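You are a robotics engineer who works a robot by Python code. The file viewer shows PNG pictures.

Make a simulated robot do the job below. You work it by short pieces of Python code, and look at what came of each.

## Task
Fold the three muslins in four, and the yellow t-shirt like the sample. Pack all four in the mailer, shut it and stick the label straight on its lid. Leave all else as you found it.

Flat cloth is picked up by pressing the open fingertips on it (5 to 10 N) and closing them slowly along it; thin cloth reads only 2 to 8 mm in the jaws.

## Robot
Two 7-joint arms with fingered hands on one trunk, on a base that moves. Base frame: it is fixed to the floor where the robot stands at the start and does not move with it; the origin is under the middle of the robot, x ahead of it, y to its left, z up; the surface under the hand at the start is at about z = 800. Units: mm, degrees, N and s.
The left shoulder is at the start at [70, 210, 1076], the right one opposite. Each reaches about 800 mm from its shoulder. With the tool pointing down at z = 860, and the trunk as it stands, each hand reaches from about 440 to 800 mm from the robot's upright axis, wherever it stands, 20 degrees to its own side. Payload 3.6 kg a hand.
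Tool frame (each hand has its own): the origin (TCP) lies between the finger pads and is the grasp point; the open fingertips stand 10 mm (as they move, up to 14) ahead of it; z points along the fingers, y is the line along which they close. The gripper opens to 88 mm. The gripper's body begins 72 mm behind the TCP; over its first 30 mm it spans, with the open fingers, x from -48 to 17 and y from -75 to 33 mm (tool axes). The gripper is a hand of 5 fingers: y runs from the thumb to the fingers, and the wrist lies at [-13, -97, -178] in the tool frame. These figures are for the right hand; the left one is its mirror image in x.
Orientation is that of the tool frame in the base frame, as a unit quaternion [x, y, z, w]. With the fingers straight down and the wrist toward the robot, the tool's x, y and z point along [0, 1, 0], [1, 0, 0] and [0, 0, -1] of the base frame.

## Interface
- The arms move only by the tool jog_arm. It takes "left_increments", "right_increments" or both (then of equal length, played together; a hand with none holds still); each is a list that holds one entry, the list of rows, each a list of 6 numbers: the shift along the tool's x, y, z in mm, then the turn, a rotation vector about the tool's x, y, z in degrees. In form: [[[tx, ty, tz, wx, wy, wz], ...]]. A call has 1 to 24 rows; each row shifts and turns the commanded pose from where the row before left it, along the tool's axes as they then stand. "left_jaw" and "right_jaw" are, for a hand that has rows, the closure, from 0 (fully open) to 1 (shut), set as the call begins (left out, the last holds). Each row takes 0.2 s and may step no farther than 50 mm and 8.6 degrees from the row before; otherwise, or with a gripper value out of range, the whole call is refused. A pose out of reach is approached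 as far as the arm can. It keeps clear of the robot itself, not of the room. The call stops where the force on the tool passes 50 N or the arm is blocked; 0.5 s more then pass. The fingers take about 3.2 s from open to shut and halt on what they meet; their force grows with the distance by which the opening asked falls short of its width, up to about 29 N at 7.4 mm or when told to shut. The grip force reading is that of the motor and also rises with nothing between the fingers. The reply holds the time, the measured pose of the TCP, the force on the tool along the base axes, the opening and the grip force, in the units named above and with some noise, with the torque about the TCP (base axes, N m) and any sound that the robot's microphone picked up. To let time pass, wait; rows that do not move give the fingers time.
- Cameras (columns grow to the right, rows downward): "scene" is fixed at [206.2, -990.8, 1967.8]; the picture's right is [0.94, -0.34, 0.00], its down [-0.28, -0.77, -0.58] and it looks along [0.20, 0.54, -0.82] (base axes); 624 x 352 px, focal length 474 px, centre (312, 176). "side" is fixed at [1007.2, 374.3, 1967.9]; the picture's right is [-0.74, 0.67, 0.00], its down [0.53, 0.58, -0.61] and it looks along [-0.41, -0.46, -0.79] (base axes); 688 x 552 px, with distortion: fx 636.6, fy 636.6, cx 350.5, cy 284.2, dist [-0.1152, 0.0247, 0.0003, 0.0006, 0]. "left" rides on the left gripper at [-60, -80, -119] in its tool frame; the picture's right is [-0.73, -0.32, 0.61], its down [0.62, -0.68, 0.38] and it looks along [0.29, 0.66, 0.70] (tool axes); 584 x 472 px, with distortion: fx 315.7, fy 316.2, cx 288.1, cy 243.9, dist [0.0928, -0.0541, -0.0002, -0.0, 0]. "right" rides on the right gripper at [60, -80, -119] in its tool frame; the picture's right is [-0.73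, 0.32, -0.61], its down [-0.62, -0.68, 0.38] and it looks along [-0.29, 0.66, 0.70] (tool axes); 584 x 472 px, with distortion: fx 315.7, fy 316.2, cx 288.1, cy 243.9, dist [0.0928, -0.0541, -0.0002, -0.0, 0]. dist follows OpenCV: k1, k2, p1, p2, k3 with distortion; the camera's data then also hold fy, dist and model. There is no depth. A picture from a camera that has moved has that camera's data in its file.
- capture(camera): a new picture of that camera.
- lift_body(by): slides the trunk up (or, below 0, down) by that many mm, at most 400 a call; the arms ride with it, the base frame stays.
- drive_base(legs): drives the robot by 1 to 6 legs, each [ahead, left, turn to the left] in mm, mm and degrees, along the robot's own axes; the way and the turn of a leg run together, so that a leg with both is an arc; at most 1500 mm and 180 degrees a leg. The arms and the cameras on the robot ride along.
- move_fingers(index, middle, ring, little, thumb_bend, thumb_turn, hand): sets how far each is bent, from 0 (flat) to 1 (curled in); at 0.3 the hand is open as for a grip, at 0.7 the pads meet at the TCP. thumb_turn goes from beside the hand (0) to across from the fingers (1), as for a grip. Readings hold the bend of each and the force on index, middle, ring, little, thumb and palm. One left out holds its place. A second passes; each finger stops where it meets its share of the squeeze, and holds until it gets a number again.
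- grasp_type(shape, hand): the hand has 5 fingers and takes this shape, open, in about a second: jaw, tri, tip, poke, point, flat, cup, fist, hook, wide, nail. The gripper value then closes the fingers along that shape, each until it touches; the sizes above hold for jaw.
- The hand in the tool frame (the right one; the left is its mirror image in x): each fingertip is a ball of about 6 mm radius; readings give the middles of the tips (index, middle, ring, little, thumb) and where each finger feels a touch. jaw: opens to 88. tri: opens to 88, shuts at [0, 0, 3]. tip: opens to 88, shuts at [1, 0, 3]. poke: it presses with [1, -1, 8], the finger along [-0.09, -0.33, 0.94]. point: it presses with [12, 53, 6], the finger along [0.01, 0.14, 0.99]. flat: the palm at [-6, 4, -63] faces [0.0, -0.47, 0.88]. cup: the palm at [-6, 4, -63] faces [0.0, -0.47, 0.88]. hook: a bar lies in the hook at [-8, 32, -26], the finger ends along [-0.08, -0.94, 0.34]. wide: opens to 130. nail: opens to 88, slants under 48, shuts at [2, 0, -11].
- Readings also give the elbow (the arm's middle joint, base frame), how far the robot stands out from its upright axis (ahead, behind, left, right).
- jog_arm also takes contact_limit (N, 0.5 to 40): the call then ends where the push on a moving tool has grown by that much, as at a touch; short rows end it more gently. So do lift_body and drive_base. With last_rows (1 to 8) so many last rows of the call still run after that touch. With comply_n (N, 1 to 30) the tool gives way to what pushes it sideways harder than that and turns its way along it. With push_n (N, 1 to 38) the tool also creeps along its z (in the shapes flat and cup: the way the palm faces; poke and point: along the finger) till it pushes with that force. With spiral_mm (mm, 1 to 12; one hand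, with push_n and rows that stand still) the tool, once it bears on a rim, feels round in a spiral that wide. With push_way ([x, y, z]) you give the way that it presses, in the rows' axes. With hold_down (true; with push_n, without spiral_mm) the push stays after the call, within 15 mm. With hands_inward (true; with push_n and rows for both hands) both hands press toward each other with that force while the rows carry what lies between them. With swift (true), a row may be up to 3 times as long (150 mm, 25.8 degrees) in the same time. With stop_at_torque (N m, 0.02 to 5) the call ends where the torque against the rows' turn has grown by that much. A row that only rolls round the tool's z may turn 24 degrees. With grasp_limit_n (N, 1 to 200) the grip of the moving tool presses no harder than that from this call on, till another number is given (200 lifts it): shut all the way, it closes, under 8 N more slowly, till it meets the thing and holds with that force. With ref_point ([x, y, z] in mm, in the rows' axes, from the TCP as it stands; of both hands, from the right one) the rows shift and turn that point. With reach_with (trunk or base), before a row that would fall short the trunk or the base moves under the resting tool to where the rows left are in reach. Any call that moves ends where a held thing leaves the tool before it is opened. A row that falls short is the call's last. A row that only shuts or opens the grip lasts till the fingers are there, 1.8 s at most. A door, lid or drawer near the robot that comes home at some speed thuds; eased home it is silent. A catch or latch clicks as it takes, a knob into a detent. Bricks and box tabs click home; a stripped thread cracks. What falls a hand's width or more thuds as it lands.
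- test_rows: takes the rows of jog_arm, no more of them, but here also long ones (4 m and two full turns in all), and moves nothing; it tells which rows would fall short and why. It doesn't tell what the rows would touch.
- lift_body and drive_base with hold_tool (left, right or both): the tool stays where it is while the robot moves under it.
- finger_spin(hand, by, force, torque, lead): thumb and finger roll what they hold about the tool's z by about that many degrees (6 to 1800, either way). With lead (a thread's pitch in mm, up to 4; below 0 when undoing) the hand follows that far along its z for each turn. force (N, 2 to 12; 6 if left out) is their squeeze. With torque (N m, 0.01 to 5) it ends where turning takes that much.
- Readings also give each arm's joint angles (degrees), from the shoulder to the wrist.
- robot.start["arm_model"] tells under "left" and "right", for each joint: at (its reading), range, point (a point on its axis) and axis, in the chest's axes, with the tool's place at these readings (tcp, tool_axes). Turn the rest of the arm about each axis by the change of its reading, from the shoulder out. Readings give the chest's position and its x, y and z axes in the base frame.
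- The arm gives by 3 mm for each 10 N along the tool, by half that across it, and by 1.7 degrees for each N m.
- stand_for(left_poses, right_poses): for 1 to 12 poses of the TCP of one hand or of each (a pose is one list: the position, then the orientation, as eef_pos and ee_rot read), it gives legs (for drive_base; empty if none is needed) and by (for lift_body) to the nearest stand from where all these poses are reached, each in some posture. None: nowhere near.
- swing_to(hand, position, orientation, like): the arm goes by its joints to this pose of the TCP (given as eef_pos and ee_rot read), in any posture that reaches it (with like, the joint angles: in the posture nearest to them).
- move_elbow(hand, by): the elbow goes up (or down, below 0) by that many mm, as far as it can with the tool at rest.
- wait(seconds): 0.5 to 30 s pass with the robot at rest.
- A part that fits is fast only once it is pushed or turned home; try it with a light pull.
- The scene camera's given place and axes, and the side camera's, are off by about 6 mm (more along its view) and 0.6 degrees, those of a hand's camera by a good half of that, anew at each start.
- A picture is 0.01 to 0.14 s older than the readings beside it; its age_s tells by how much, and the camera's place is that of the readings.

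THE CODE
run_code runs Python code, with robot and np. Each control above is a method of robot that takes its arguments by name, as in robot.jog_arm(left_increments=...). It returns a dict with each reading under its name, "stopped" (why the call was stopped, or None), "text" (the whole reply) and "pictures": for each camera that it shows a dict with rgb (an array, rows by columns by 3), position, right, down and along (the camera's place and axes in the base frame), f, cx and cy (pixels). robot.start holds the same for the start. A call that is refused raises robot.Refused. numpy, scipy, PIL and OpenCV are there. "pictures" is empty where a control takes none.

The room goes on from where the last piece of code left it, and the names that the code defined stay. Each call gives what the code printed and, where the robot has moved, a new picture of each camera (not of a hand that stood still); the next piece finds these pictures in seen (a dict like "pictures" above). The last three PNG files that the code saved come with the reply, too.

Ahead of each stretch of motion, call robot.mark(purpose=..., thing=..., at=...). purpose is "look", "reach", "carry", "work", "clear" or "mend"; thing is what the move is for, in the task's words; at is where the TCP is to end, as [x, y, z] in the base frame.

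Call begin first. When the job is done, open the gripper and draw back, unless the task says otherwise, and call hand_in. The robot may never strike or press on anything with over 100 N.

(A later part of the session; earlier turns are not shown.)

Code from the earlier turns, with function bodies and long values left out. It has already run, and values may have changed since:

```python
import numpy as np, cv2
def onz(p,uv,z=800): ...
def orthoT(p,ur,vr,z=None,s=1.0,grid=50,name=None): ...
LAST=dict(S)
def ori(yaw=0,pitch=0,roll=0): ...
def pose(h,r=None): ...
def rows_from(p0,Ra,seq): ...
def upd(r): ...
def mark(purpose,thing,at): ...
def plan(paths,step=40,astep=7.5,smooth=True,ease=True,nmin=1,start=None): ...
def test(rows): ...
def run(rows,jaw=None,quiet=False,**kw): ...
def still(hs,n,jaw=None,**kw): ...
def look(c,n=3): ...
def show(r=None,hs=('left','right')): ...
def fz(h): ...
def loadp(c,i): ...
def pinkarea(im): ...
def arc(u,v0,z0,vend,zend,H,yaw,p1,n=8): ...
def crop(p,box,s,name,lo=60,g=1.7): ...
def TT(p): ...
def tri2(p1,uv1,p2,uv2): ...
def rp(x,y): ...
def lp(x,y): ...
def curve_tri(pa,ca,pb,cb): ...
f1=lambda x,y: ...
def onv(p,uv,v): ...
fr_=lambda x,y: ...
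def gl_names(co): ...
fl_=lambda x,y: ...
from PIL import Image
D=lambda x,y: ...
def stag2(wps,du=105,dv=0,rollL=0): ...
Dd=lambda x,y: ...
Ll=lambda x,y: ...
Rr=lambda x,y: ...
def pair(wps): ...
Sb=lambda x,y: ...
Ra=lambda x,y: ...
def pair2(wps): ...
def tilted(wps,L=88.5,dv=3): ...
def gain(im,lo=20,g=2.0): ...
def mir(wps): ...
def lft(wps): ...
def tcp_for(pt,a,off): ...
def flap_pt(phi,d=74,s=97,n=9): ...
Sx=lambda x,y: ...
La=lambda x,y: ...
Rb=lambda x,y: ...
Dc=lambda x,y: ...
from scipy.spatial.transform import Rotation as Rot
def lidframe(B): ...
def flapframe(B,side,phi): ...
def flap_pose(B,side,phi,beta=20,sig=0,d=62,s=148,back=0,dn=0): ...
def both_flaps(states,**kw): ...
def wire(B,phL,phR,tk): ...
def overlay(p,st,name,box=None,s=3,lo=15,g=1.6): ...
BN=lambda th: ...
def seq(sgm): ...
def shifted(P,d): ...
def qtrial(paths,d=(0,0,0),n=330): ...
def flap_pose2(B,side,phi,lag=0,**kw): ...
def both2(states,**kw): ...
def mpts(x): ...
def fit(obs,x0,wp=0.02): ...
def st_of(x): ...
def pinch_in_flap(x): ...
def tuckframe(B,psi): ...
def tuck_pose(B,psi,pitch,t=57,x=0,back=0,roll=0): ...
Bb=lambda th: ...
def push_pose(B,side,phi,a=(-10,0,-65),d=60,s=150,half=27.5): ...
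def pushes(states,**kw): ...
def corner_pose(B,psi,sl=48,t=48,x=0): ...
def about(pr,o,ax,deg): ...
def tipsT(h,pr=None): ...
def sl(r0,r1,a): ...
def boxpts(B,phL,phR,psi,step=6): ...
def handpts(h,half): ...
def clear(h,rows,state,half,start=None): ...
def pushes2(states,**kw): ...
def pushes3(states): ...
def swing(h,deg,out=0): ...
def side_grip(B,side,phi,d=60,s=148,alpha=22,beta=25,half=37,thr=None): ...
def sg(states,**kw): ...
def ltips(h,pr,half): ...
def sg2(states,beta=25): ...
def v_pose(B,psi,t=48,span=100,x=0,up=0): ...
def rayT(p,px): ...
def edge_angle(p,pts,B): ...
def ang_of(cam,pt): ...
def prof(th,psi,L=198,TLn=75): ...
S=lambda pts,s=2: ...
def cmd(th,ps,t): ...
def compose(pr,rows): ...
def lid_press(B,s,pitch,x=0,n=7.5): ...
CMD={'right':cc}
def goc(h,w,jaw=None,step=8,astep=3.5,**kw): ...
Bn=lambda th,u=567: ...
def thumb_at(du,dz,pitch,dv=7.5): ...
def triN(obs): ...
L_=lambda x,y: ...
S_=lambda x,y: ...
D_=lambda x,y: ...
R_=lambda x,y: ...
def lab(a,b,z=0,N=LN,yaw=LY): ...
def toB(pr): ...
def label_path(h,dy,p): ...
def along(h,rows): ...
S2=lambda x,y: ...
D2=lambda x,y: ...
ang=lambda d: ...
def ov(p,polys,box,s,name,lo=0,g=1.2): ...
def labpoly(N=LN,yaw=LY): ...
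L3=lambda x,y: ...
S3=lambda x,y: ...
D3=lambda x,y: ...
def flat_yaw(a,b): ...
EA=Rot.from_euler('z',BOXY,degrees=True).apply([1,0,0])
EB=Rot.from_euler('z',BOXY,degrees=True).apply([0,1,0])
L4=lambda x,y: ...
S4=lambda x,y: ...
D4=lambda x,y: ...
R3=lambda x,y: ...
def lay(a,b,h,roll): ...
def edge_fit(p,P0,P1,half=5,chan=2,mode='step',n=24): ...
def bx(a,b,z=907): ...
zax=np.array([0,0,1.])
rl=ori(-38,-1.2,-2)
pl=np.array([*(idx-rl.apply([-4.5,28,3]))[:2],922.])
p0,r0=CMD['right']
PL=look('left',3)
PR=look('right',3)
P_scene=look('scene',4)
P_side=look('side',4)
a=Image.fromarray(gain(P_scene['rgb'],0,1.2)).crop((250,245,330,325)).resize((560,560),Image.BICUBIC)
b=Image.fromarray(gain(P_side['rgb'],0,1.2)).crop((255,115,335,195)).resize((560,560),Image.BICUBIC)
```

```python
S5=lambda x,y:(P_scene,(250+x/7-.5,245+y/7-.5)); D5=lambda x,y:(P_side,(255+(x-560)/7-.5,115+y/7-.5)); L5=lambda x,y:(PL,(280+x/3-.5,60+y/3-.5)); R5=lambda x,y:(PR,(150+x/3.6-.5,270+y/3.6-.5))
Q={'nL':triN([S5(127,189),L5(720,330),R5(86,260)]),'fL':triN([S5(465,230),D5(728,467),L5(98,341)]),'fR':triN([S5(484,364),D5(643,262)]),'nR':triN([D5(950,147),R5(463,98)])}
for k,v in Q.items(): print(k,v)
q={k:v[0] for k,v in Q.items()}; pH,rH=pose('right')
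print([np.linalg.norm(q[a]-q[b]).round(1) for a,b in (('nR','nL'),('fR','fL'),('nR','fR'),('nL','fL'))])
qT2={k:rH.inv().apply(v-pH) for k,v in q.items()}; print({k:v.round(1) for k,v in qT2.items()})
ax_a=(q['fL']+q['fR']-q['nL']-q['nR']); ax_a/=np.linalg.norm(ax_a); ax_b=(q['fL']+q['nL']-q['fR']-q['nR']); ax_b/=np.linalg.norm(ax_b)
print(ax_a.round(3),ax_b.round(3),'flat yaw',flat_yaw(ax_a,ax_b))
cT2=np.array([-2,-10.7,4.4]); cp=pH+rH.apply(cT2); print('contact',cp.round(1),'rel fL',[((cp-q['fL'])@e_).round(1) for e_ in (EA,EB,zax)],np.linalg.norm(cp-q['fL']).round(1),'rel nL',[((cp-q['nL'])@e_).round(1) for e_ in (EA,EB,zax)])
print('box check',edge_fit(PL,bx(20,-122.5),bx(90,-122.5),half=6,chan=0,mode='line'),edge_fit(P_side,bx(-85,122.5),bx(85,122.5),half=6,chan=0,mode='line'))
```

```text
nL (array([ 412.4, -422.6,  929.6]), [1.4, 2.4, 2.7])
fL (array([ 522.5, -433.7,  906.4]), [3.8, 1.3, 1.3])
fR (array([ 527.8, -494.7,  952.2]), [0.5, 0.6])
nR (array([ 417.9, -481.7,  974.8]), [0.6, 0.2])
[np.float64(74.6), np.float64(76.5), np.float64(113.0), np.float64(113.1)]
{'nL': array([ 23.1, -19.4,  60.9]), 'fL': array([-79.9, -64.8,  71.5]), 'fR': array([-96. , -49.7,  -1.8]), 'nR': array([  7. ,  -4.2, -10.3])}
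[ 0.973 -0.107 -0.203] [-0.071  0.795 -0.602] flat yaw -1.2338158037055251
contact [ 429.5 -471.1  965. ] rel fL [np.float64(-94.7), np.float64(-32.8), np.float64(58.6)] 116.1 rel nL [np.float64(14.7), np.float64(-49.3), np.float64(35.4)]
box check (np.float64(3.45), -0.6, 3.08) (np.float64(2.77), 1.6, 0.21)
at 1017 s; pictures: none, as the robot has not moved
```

```python
F=bx(56,35,907.3)
rP2=Rot.from_euler('z',3.2,degrees=True)*CMD['right'][1]
def lay2(a,b,h,roll=0,dyaw=0):
    r_=Rot.from_euler('z',dyaw,degrees=True)*Rot.from_rotvec(-np.radians(roll)*EB)*rP2
    return (F+a*EA+b*EB+[0,0,h]-r_.apply(cT2),r_)
p0,r0=CMD['right']; pL,rL=pose('left'); CMD['left']=(pL,rL)
rl=ori(-27,-1.2,-2); hovR=lay2(-94,-37,67)
plh=np.array([*(bx(-45,20)-rl.apply([0,-40,1]))[:2],916.]); print(plh)
A={'right':[(p0+[0,4,12],r0),((p0+hovR[0])/2+[0,0,9],sl(r0,rP2,0.5)),hovR],'left':[(pL+[0,6,28],rL),(pL+[-4,30,60],sl(rL,rl,0.5)),(plh+[8,45,72],rl)]}
rows=plan(A,step=14,start=CMD); print(test(rows),len(rows['left']))
mark('mend','label',lay2(-103.5,-55,18)[0])
r=run(rows,jaw={'left':0.23},quiet=True)
for h in rows: CMD[h]=compose(CMD[h],rows[h])
show()
PL=look('left',3);PR=look('right',3);P_scene=look('scene',4);P_side=look('side',4)
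a=Image.fromarray(gain(P_scene['rgb'],0,1.2)).crop((255,220,335,300)).resize((560,560),Image.BICUBIC)
b=Image.fromarray(gain(P_side['rgb'],0,1.2)).crop((275,150,355,230)).resize((560,560),Image.BICUBIC)
Image.fromarray(np.hstack([np.array(a),np.array(b)])).save('a.png')
crop(PL,(280,100,584,380),3,'b.png',lo=0,g=1.1)
crop(PR,(150,270,420,472),3.6,'c.png',lo=0,g=1.5)
```

```text
[ 456.3436654  -365.25616037  916.        ]
True 11
t 1019.8 stopped: None base [21.1, -339.5, -0.1]
  left [ 464.5 -319.9  988. ] ypr [-26.9  -1.3  -2.2] F [-0.5  0.3 -0.3] tq(tool) [-0.02  0.02  0.01] gap 68.2 gf 0.0 ff [0.1, 0.0, 0.1, 0.1, 0.0, 0.0] q [111, 36, -94, 123, 78, -69, 66]
  right [ 425.  -369.1  985.5] ypr [116.9  63.5 -27.8] F [-1.2  0.6 -2.2] tq(tool) [-0.3  -0.23  0.13] gap 17.1 gf 0.0 ff [0.0, 0.0, 0.0, 0.1, 1.0, 0.0] q [94, 56, -115, 116, 35, 47, 33]
at 1020 s; pictures: scene, right, left, side, a.png, b.png, c.png
```

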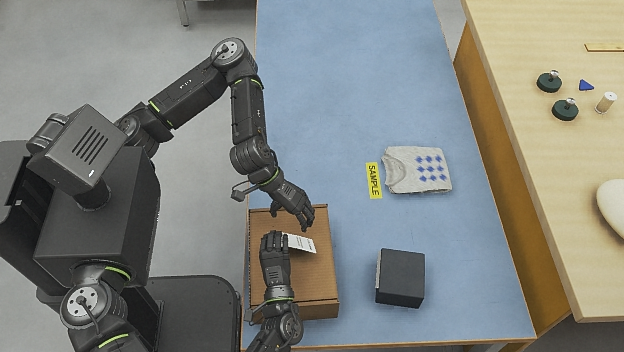

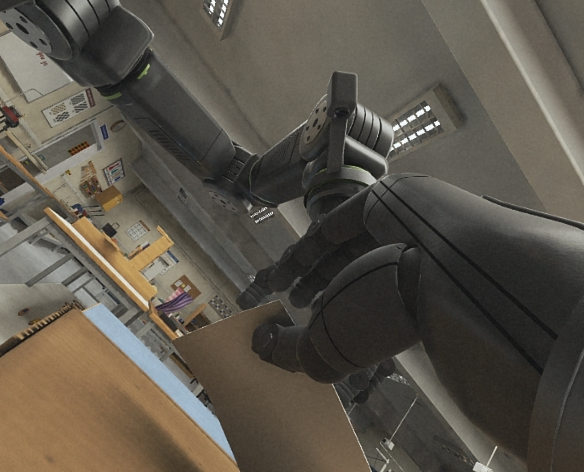

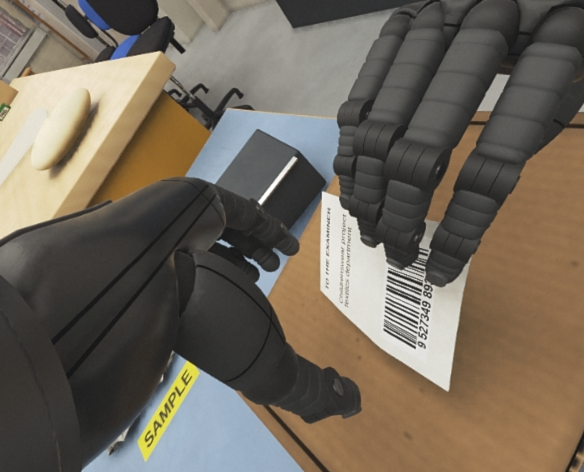

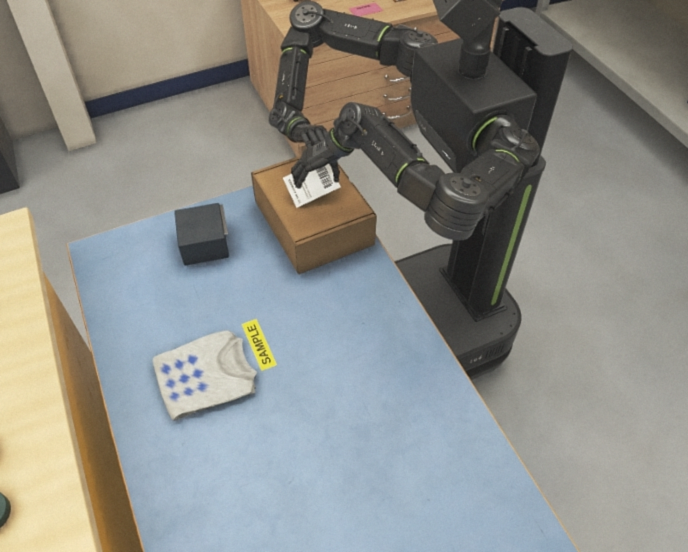

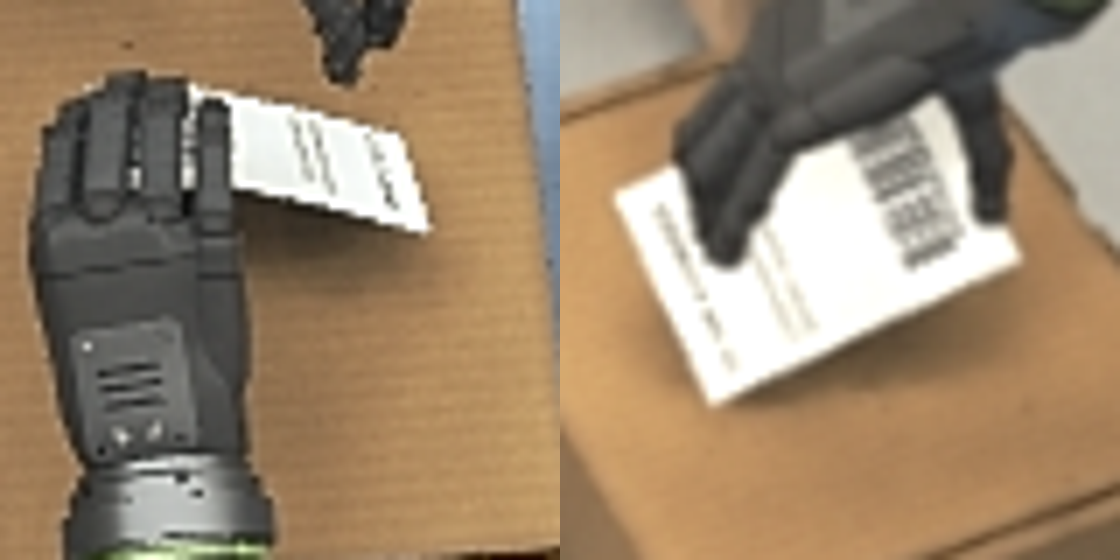

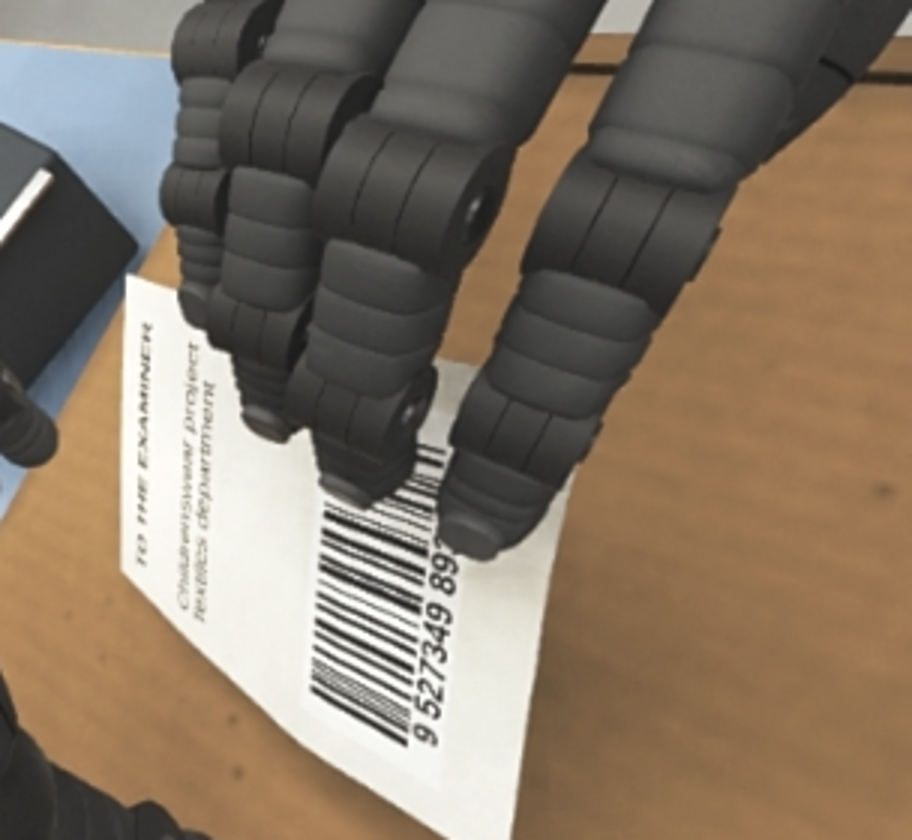

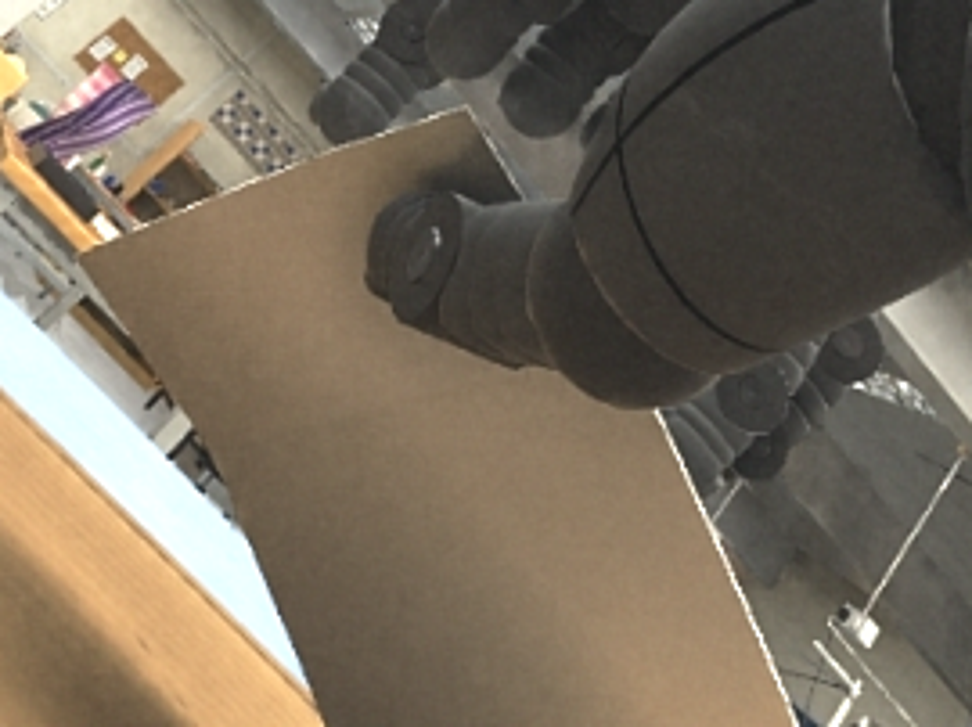

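```python
S6=lambda x,y:(P_scene,(255+x/7-.5,220+y/7-.5)); D6=lambda x,y:(P_side,(275+(x-560)/7-.5,150+y/7-.5)); L6=lambda x,y:(PL,(280+x/3-.5,100+y/3-.5)); R6=lambda x,y:(PR,(150+x/3.6-.5,270+y/3.6-.5))
Q={'nL':triN([D6(1024,259),(PL,(449.5,391)),R6(78,255)]),'fL':triN([S6(398,133),D6(714,407),L6(121,570)]),'fR':triN([S6(432,235),D6(612,192),L6(127,273)])}
for k,v in Q.items(): print(k,v)
q={k:v[0] for k,v in Q.items()}; pH,rH=pose('right'); q['nR']=pH+rH.apply(qT2['nR']+[0,-1,0]); 
ax_a=(q['fL']+q['fR']-q['nL']-q['nR']); ax_a/=np.linalg.norm(ax_a); ax_b=(q['fL']+q['nL']-q['fR']-q['nR']); ax_b/=np.linalg.norm(ax_b)
print(ax_a.round(3),ax_b.round(3),'flat yaw',flat_yaw(ax_a,ax_b),'F',F.round(1),LAST['right_touch'])
cp=pH+rH.apply(cT2); print('contact',cp.round(1),'rel fL',[((cp-q['fL'])@e_).round(1) for e_ in (EA,EB,zax)],'rel nL',[((cp-q['nL'])@e_).round(1) for e_ in (EA,EB,zax)])
```

```text
nL (array([ 408.2, -325.3,  939.1]), [1.1, 2.4, 2.2])
fL (array([ 516.4, -331.4,  907.6]), [3.4, 1.1, 1.2])
fR (array([ 525.3, -392.3,  953.8]), [2.3, 2.1, 0.9])
[ 0.959 -0.079 -0.273] [-0.13   0.782 -0.609] flat yaw 1.6319381148374674 F [ 520.8 -327.2  907.3] [None, None, None, None, [-1.9, -12.2, 2.8]]
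contact [ 429.4 -369.2  974.6] rel fL [np.float64(-88.7), np.float64(-33.5), np.float64(67.0)] rel nL [np.float64(19.0), np.float64(-44.9), np.float64(35.5)]
at 1020 s; pictures: none, as the robot has not moved
```

```python
F=np.array([517.5,-331,907.3])
w=[lay2(-95.5,-40.5,53,0,0.6),lay2(-101,-47.5,36,0,1),lay2(-102,-52.5,24,0,1)]
r=goc('right',w,step=5,astep=2); show(None,['right'])
PL=look('left',4);P_side=look('side',6);P_scene=look('scene',4)
for nm,p in (('left',PL),('side',P_side)):
    print(nm,'label left edge',edge_fit(p,bx(-50,33),bx(42,33),half=8))
orthoT(PL,(390,560),(-450,-290),z=907,s=5,grid=25,name='a.png')
```

```text
t 1022.8 stopped: None base [21.1, -339.5, -0.1]
  right [ 414.5 -388.9  942.5] ypr [118.3  63.3 -27.9] F [-1.   0.8 -2. ] tq(tool) [-0.26 -0.18  0.11] gap 13.6 gf 0.2 ff [0.1, 0.0, 0.0, 0.0, 1.0, 0.0] q [90, 58, -118, 113, 30, 53, 31]
left label left edge (np.float64(3.48), 0.6, 0.13)
side label left edge (np.float64(5.15), 0.8, 0.24)
at 1023 s; pictures: scene, right, side, a.png
```

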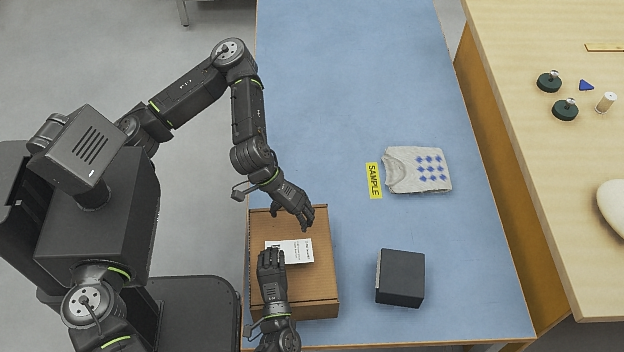

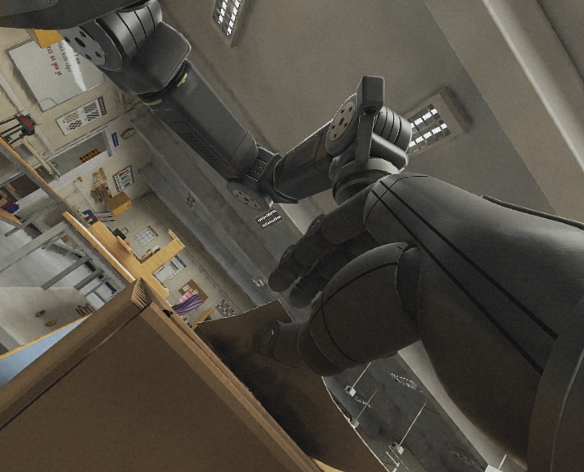

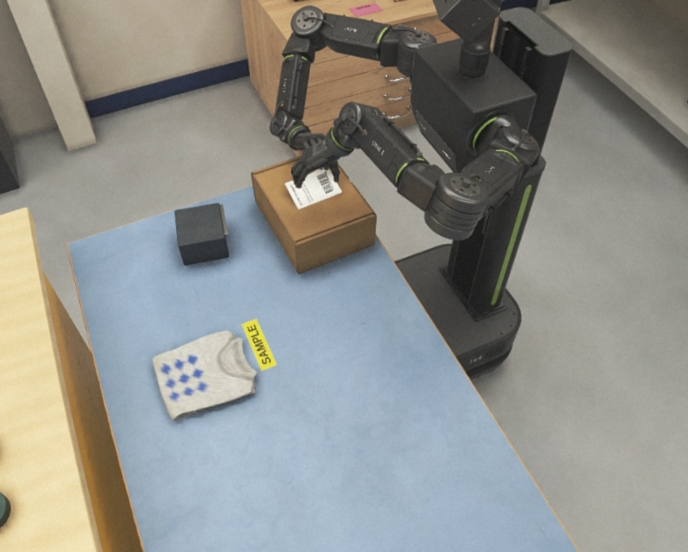

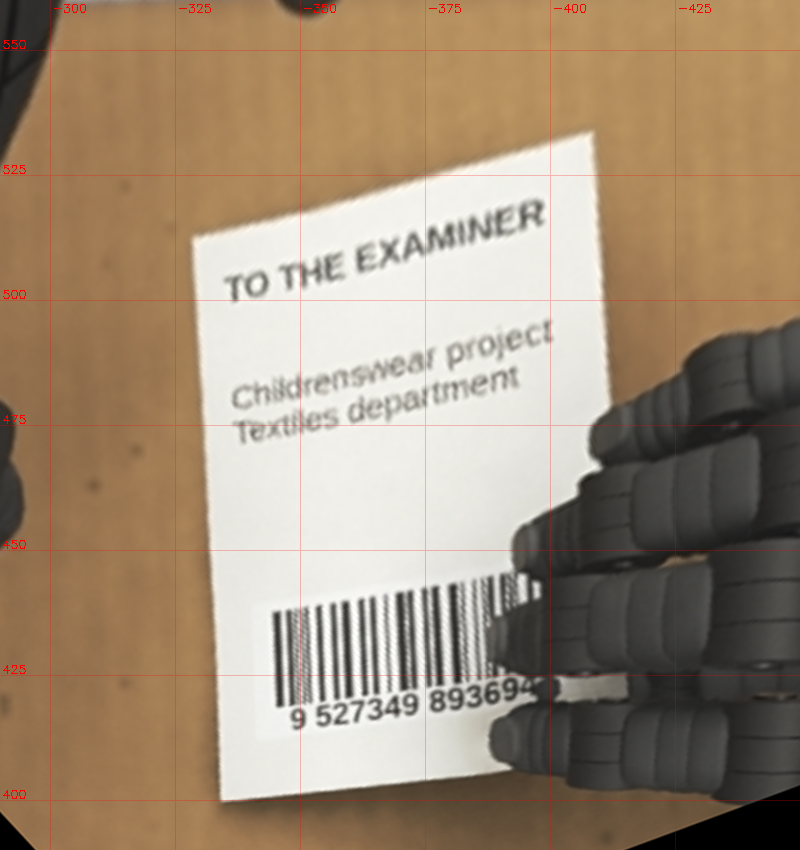

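```python
rl=ori(-25,-0.8,-2)
plh=np.array([*(bx(-51,19)-rl.apply([0,-40,1]))[:2],923.])
A={'left':[(plh+[2,8,28],rl),(plh,rl)],'right':[lay2(-102,-53,22,0,0.7),lay2(-102,-53.8,19.5,0,0.5)]}
rows=plan(A,step=14,start=CMD); print(test(rows),plh)
mark('work','label',plh-[0,0,6])
r=run(rows,quiet=True)
for h in rows: CMD[h]=compose(CMD[h],rows[h])
show(); print(tipsT('left').round(1))
r=still(['left'],8,push_n=8,hold_down=True); print(tipsT('left').round(1))
PL=look('left',3);P_side=look('side',3)
orthoT(PL,(380,550),(-450,-290),z=907,s=5,grid=25,name='a.png')
crop(P_side,(235,130,395,285),5.5,'b.png',lo=0,g=1.2)
```

```text
True [ 451.00891461 -365.29137171  923.        ]
t 1024.9 stopped: None base [21.1, -339.5, -0.1]
  left [ 451.2 -365.7  922.9] ypr [-25.   -0.7  -1.9] F [-0.9  1.4 -0.1] tq(tool) [-0.14 -0.09  0.04] gap 68.2 gf 0.1 ff [0.0, 0.0, 0.1, 0.0, 0.1, 0.1] q [108, 26, -102, 124, 65, -66, 82]
  right [ 414.1 -390.3  938.1] ypr [117.7  63.3 -27.8] F [-0.7  0.5 -2. ] tq(tool) [-0.27 -0.12  0.1 ] gap 16.1 gf 0.1 ff [0.0, 0.0, 0.0, 0.0, 1.0, 0.1] q [89, 58, -118, 113, 30, 52, 30]
[[ 483.8 -388.3  917.7]
 [ 491.4 -374.1  918.9]
 [ 497.3 -362.7  922. ]
 [ 503.7 -350.   933.5]
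 [ 413.4 -348.4  920.8]]
t 1027.1 stopped: None base [21.1, -339.5, -0.1]
  left [ 451.5 -366.   914.7] ypr [-24.8  -0.3  -2. ] F [-0.4  0.1  4.9] tq(tool) [-0.31  0.04  0.02] gap 68.9 gf 8.3 ff [0.1, 5.1, 0.0, 0.0, 0.0, 0.0] q [107, 26, -103, 124, 62, -66, 83]
[[ 484.3 -386.8  911. ]
 [ 491.9 -375.1  911.4]
 [ 497.5 -363.   914.1]
 [ 503.8 -350.2  925.5]
 [ 415.7 -349.7  911.6]]
at 1027 s; pictures: scene, right, left, side, a.png, b.png
```

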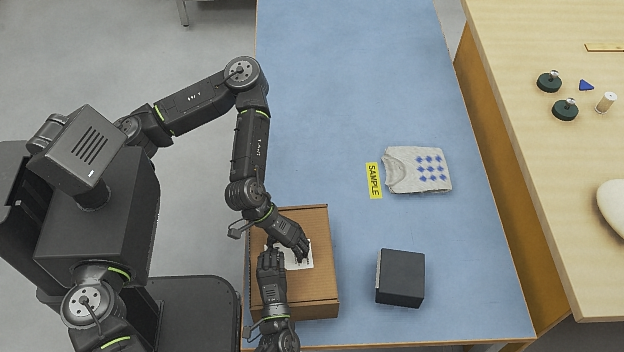

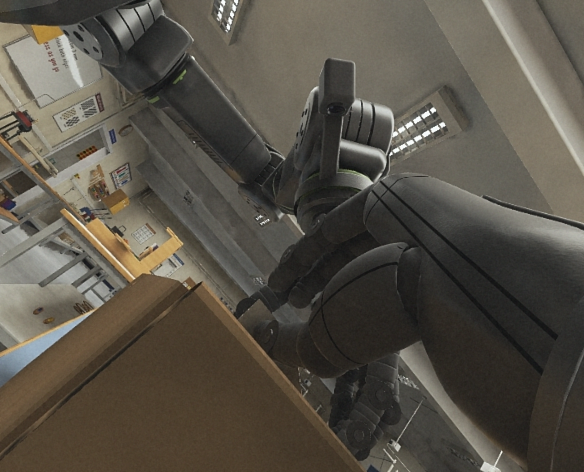

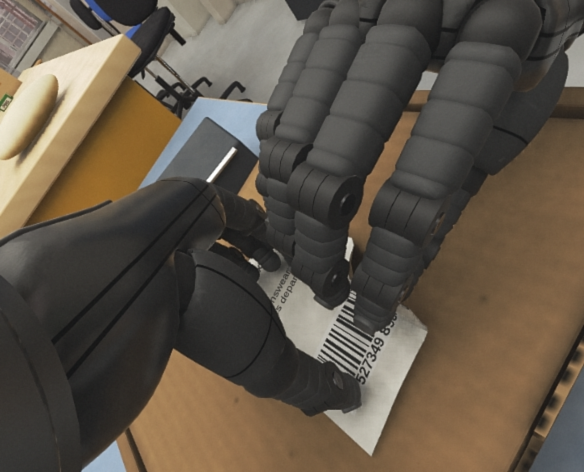

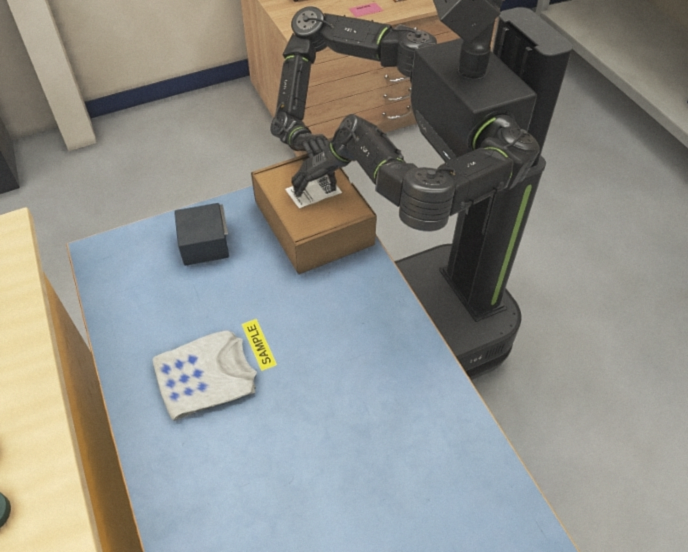

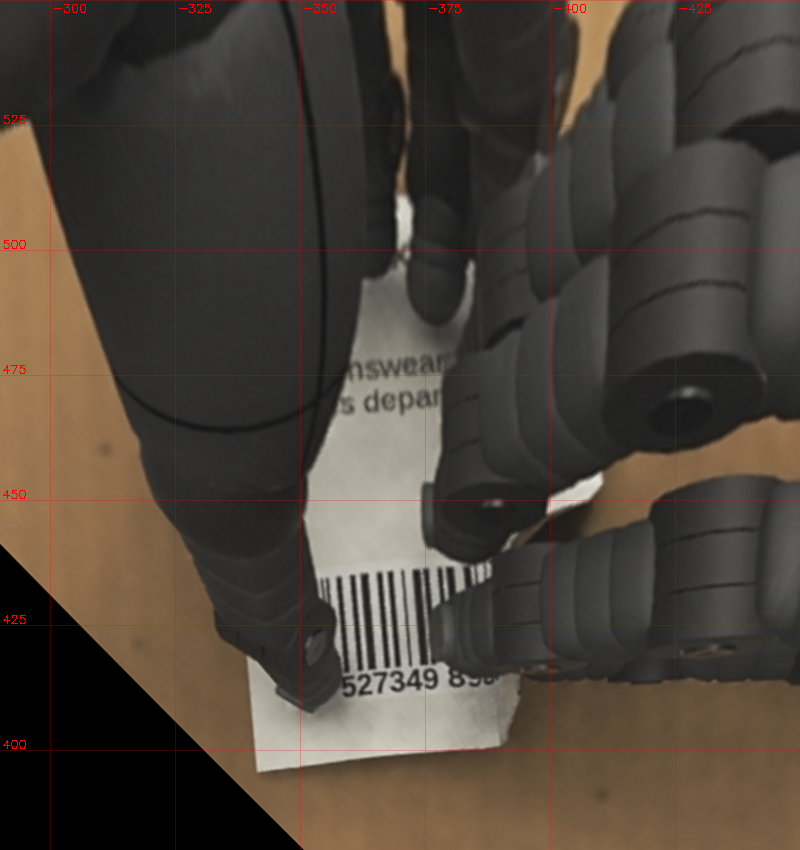

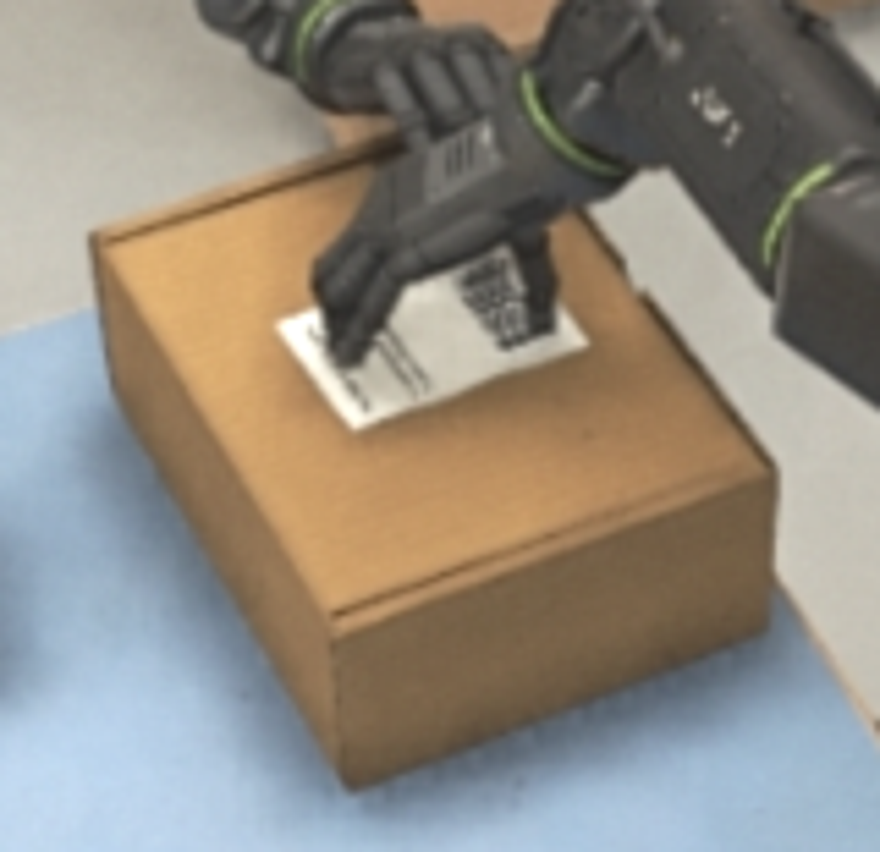

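```python
P_scene=look('scene',5);P_side=look('side',5);PL=look('left',2)
a=Image.fromarray(gain(P_scene['rgb'],0,1.2)).crop((245,215,335,305)).resize((630,630),Image.BICUBIC)
b=Image.fromarray(gain(P_side['rgb'],0,1.2)).crop((275,150,365,240)).resize((630,630),Image.BICUBIC)
Image.fromarray(np.hstack([np.array(a),np.array(b)])).save('a.png')
crop(PL,(300,220,584,472),3.4,'b.png',lo=0,g=1.4)
r=upd(robot.wait(seconds=0.5)); show(); print(tipsT('left').round(1))
```

```text
t 1027.6 stopped: None base [21.1, -339.5, -0.1]
  left [ 451.  -365.7  913.9] ypr [-24.8  -0.3  -2. ] F [ 0.4 -0.2  5.8] tq(tool) [-0.14  0.11 -0.02] gap 65.5 gf 0.0 ff [0.1, 5.6, 0.1, 0.0, 0.1, 0.1] q [107, 26, -103, 124, 62, -66, 83]
  right [ 413.8 -390.3  938.3] ypr [118.   63.3 -28. ] F [-0.9  0.6 -1.5] tq(tool) [-0.2  -0.15  0.12] gap 13.3 gf 0.1 ff [0.0, 0.0, 0.0, 0.0, 0.1, 0.0] q [89, 58, -118, 113, 30, 52, 30]
[[ 481.5 -384.8  910.4]
 [ 488.7 -373.   910.8]
 [ 497.1 -362.7  913.3]
 [ 503.4 -349.9  924.7]
 [ 422.  -352.8  910. ]]
at 1028 s; pictures: scene, side, a.png, b.png
```

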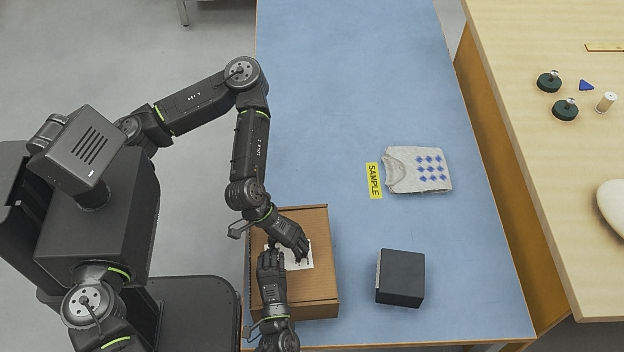

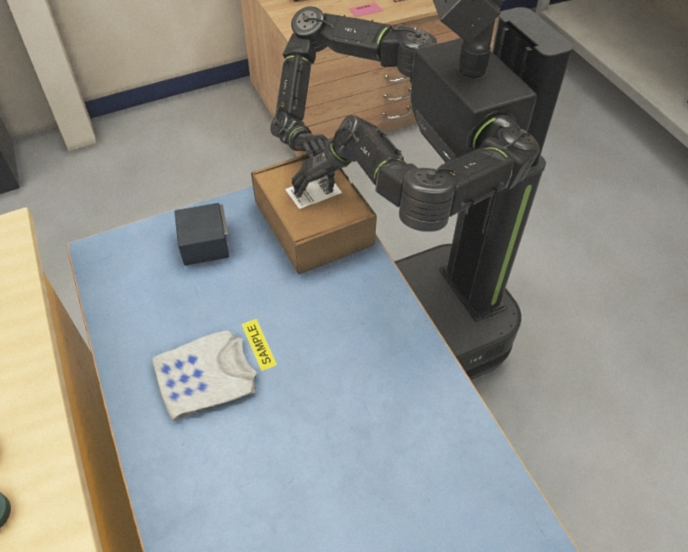

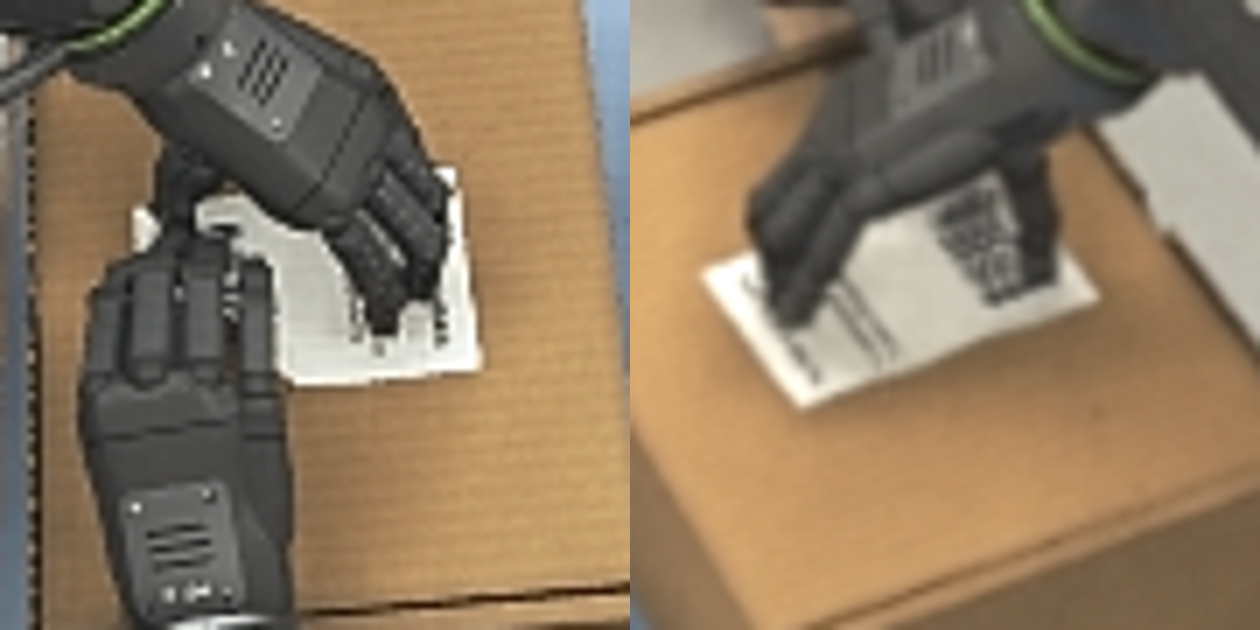

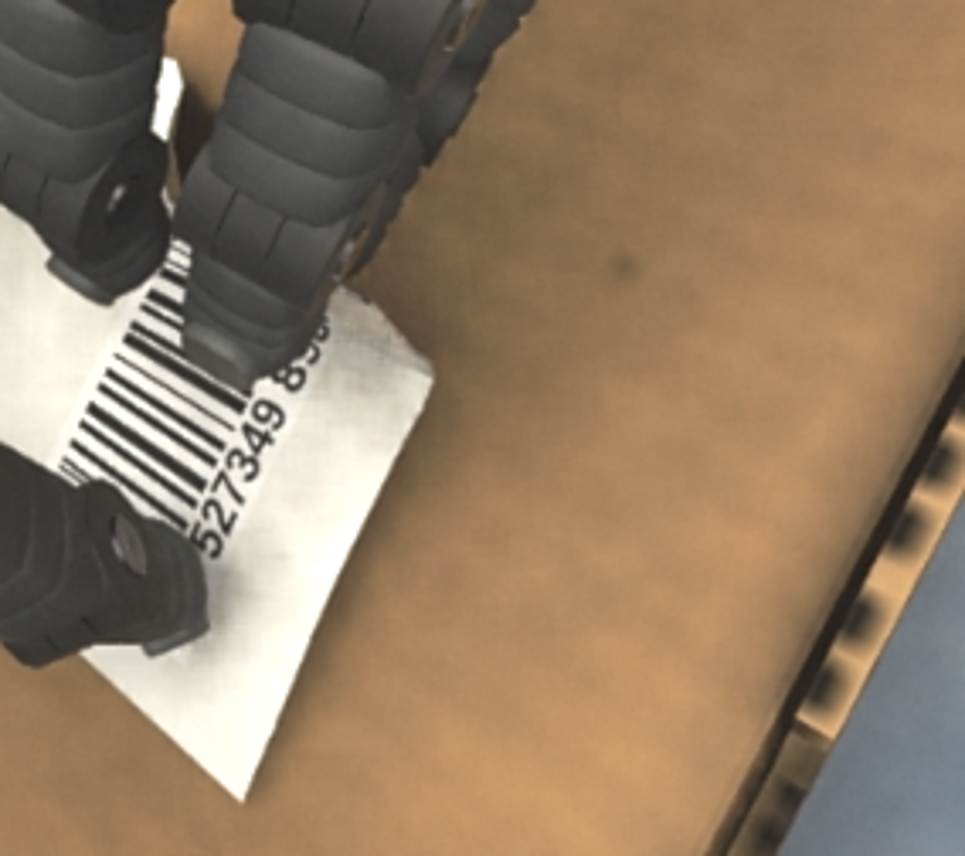

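```python
p0,r0=CMD['right']
mark('clear','label',p0-70*EB+[0,0,40])
r=goc('right',[(p0-22*EB+[0,0,0.5],r0)],step=5); show(); print(tipsT('left').round(1),LAST['right_touch'],LAST['left_touch'])
PL=look('left',3);P_scene=look('scene',4);P_side=look('side',4)
a=Image.fromarray(gain(P_scene['rgb'],0,1.2)).crop((245,215,335,305)).resize((630,630),Image.BICUBIC)
b=Image.fromarray(gain(P_side['rgb'],0,1.2)).crop((275,150,365,240)).resize((630,630),Image.BICUBIC)
Image.fromarray(np.hstack([np.array(a),np.array(b)])).save('a.png')
crop(PL,(230,190,480,472),3.4,'b.png',lo=0,g=1.4)
```

```text
t 1030.4 stopped: None base [21.1, -339.5, -0.1]
  left [ 449.9 -365.5  914.2] ypr [-24.8  -0.1  -2. ] F [-2.8  1.1  8.6] tq(tool) [-0.19  0.09  0.02] gap 67.5 gf 0.0 ff [0.1, 7.9, 0.1, 0.0, 0.0, 0.0] q [107, 26, -103, 125, 62, -66, 84]
  right [ 415.  -411.6  938.4] ypr [118.   63.3 -28. ] F [-0.9  0.2 -1.8] tq(tool) [-0.25 -0.17  0.13] gap 13.3 gf 0.0 ff [0.0, 0.0, 0.0, 0.0, 0.0, 0.0] q [90, 61, -118, 112, 28, 56, 32]
[[ 483.9 -387.   912.2]
 [ 488.1 -373.6  909.7]
 [ 495.9 -362.4  913.8]
 [ 502.2 -349.6  925.2]
 [ 413.5 -348.8  911.4]] [None, None, None, None, [-1.4, -10.1, 3.4]] [None, [12.8, 40.6, 9.8], None, None, None]
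at 1030 s; pictures: scene, right, side, a.png, b.png
```

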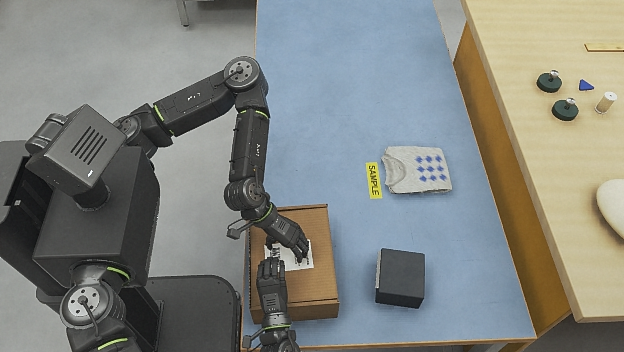

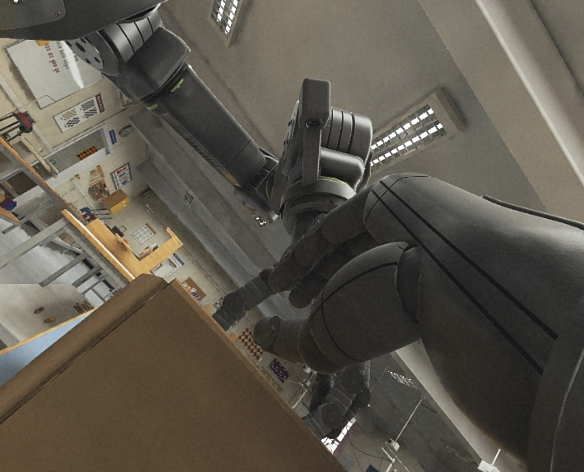

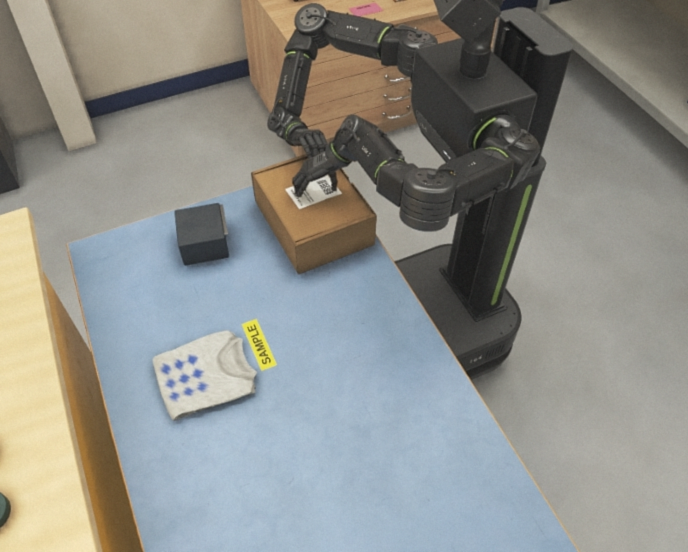

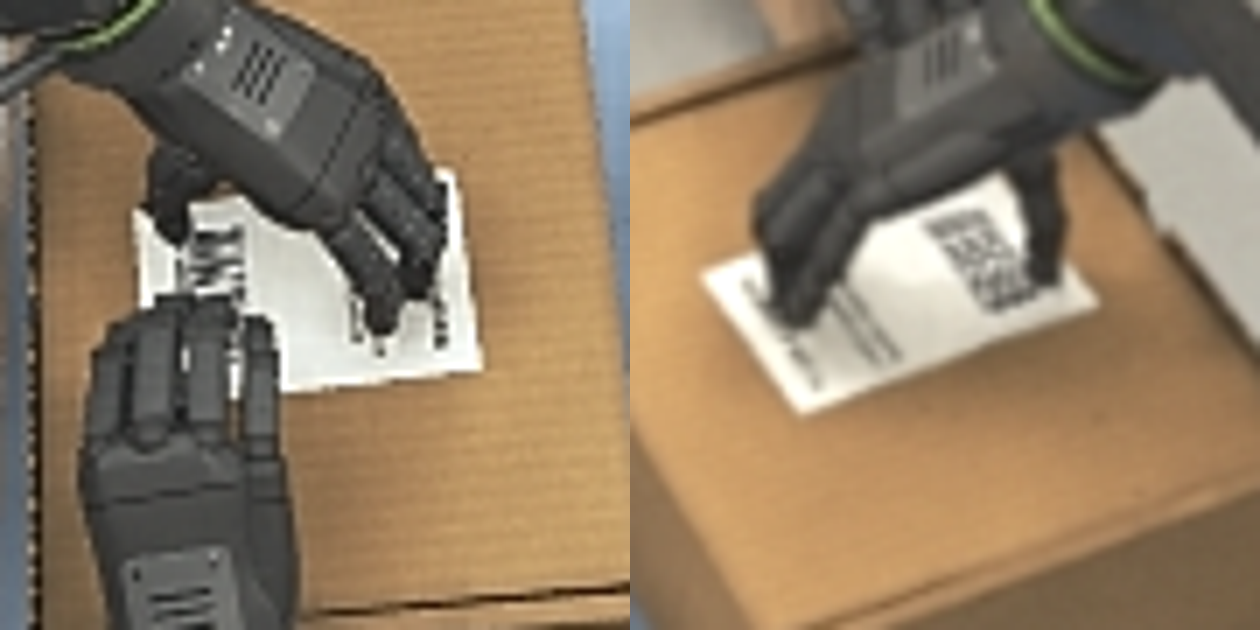

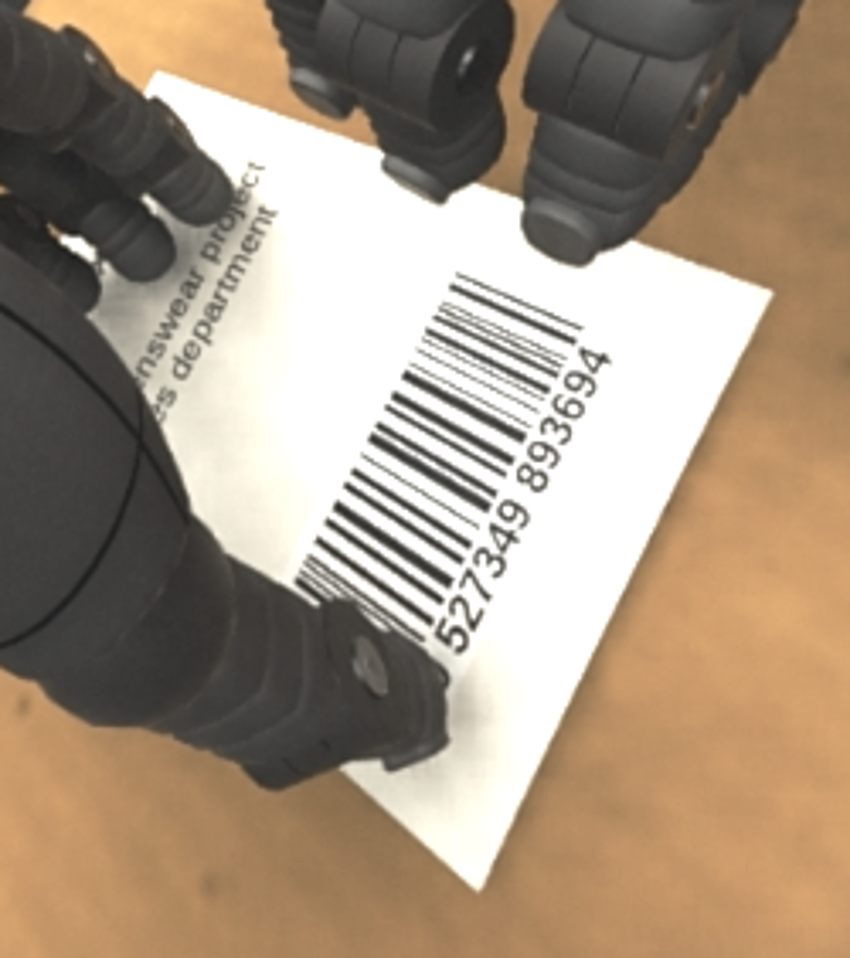

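```python
S7=lambda x,y:(P_scene,(245+x/7-.5,215+y/7-.5)); D7=lambda x,y:(P_side,(275+(x-630)/7-.5,150+y/7-.5)); L7=lambda x,y:(PL,(230+x/3.4-.5,190+y/3.4-.5))
Q={'nL':triN([S7(133,209),D7(1100,300),L7(481,891)]),'fL':triN([S7(455,168),D7(806,414)]),'fR':triN([S7(483,368),D7(700,273),L7(156,71)]),'nR':triN([D7(1003,172),L7(773,293)]),'nL2':triN([S7(133,209),D7(1100,300)]),'fR2':triN([S7(483,368),D7(700,273)])}
for k,v in Q.items(): print(k,v)
q={k:v[0] for k,v in Q.items()}
print('yaw',ang(q['fL']-q['nL2']),ang(q['fR']-q['nR']),ang(q['nL']-q['nR'])-90,ang(q['fL']-q['fR2'])-90)
for z in (900,):
    l=[TT(onz(*L7(*a),zz)).ravel() for a,zz in (((156,71),904.5),((773,293),899.5),((481,891),899.5))]; print(np.round(l,1),ang(l[0]-l[1]),ang(l[2]-l[1])-90)
print('box',edge_fit(P_side,bx(-85,133,908),bx(85,133,908),half=3,chan=0),edge_fit(P_scene,bx(-85,-122.5),bx(85,-122.5),half=6,chan=0,mode='line'))
```

```text
nL (array([ 397.1, -339.5,  901.1]), [3.3, 2.0, 1.2])
fL (array([ 512.5, -326.9,  906.4]), [0.7, 0.9])
fR (array([ 518.7, -405.2,  903.4]), [2.8, 1.4, 0.9])
nR (array([ 403. , -414.8,  899.6]), [0.3, 0.1])
nL2 (array([ 399.4, -337.9,  904.2]), [0.4, 0.5])
fR2 (array([ 519.8, -403.9,  906.5]), [0.1, 0.1])
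yaw 5.55506206900263 4.743149638841329 4.480157464339143 5.415750612031218
[[ 516.2 -405.4  904.5]
 [ 403.1 -414.9  899.5]
 [ 396.6 -339.7  899.5]] 4.8013721320138725 4.940149199947314
box (np.float64(2.85), 0.9, 0.13) (np.float64(2.57), -0.7, 2.3)
at 1030 s; pictures: none, as the robot has not moved
```

```python
pL,rL=pose('left'); CMD['left']=(pL,rL); mid=tipsT('left')[1]; xl=rL.apply([1,0,0])
a1=about((pL,rL),mid,xl,3.0)
print('thumb z',tipsT('left',a1)[4].round(1))
if tipsT('left',a1)[4][2]>tipsT('left')[4][2]: a1=about((pL,rL),mid,xl,-3.0)
a2=about(a1,mid,zax,-2.6); print(tipsT('left',a1).round(1),tipsT('left',a2)[4].round(1))
p0,r0=CMD['right']
rowsL=rows_from(pL,rL,[(pL+(a1[0]-pL)*k,sl(rL,a1[1],k)) for k in (0.4,0.8,1)]+[(a1[0]+(a2[0]-a1[0])*k,sl(a1[1],a2[1],k)) for k in (0.3,0.65,1,1)])
rowsR=plan({'right':[(p0-30*EB+[0,0,22],r0),(p0-85*EB+[0,0,75],r0)]},step=24,nmin=7,start=CMD)['right']; print(len(rowsL),len(rowsR))
rows={'left':rowsL,'right':rowsR}; assert len(rowsL)==len(rowsR) and test(rows)
mark('work','label',a2[0])
r=run(rows,quiet=True)
for h in rows: CMD[h]=compose(CMD[h],rows[h])
show(); print(tipsT('left').round(1))
PL=look('left',3)
orthoT(PL,(360,550),(-460,-290),z=901,s=5,grid=25,name='a.png')
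```

```text
thumb z [ 413.7 -348.8  915.5]
[[ 483.8 -387.   912.3]
 [ 488.1 -373.6  909.7]
 [ 495.7 -362.3  913.9]
 [ 501.5 -349.2  925.3]
 [ 413.5 -349.   907.3]] [ 414.7 -345.6  907.3]
7 7
t 1032.3 stopped: None base [21.1, -339.5, -0.1]
  left [ 451.1 -364.5  911.8] ypr [-27.3   3.1  -2. ] F [-1.9  0.4  7.3] tq(tool) [-0.27  0.14 -0.05] gap 68.2 gf 0.0 ff [0.0, 6.3, 0.0, 0.0, 0.7, 0.0] q [106, 28, -104, 127, 56, -65, 84]
  right [ 420.  -497.1 1013.1] ypr [118.   63.3 -28. ] F [-1.8  1.  -2.2] tq(tool) [-0.27 -0.28  0.19] gap 13.3 gf 0.0 ff [0.0, 0.1, 0.0, 0.0, 0.0, 0.0] q [102, 74, -119, 111, 20, 65, 52]
[[ 484.2 -387.5  912.1]
 [ 492.3 -374.9  911.3]
 [ 497.2 -363.4  913.6]
 [ 503.4 -350.5  925. ]
 [ 415.1 -345.4  907.4]]
at 1032 s; pictures: scene, right, left, side, a.png
```

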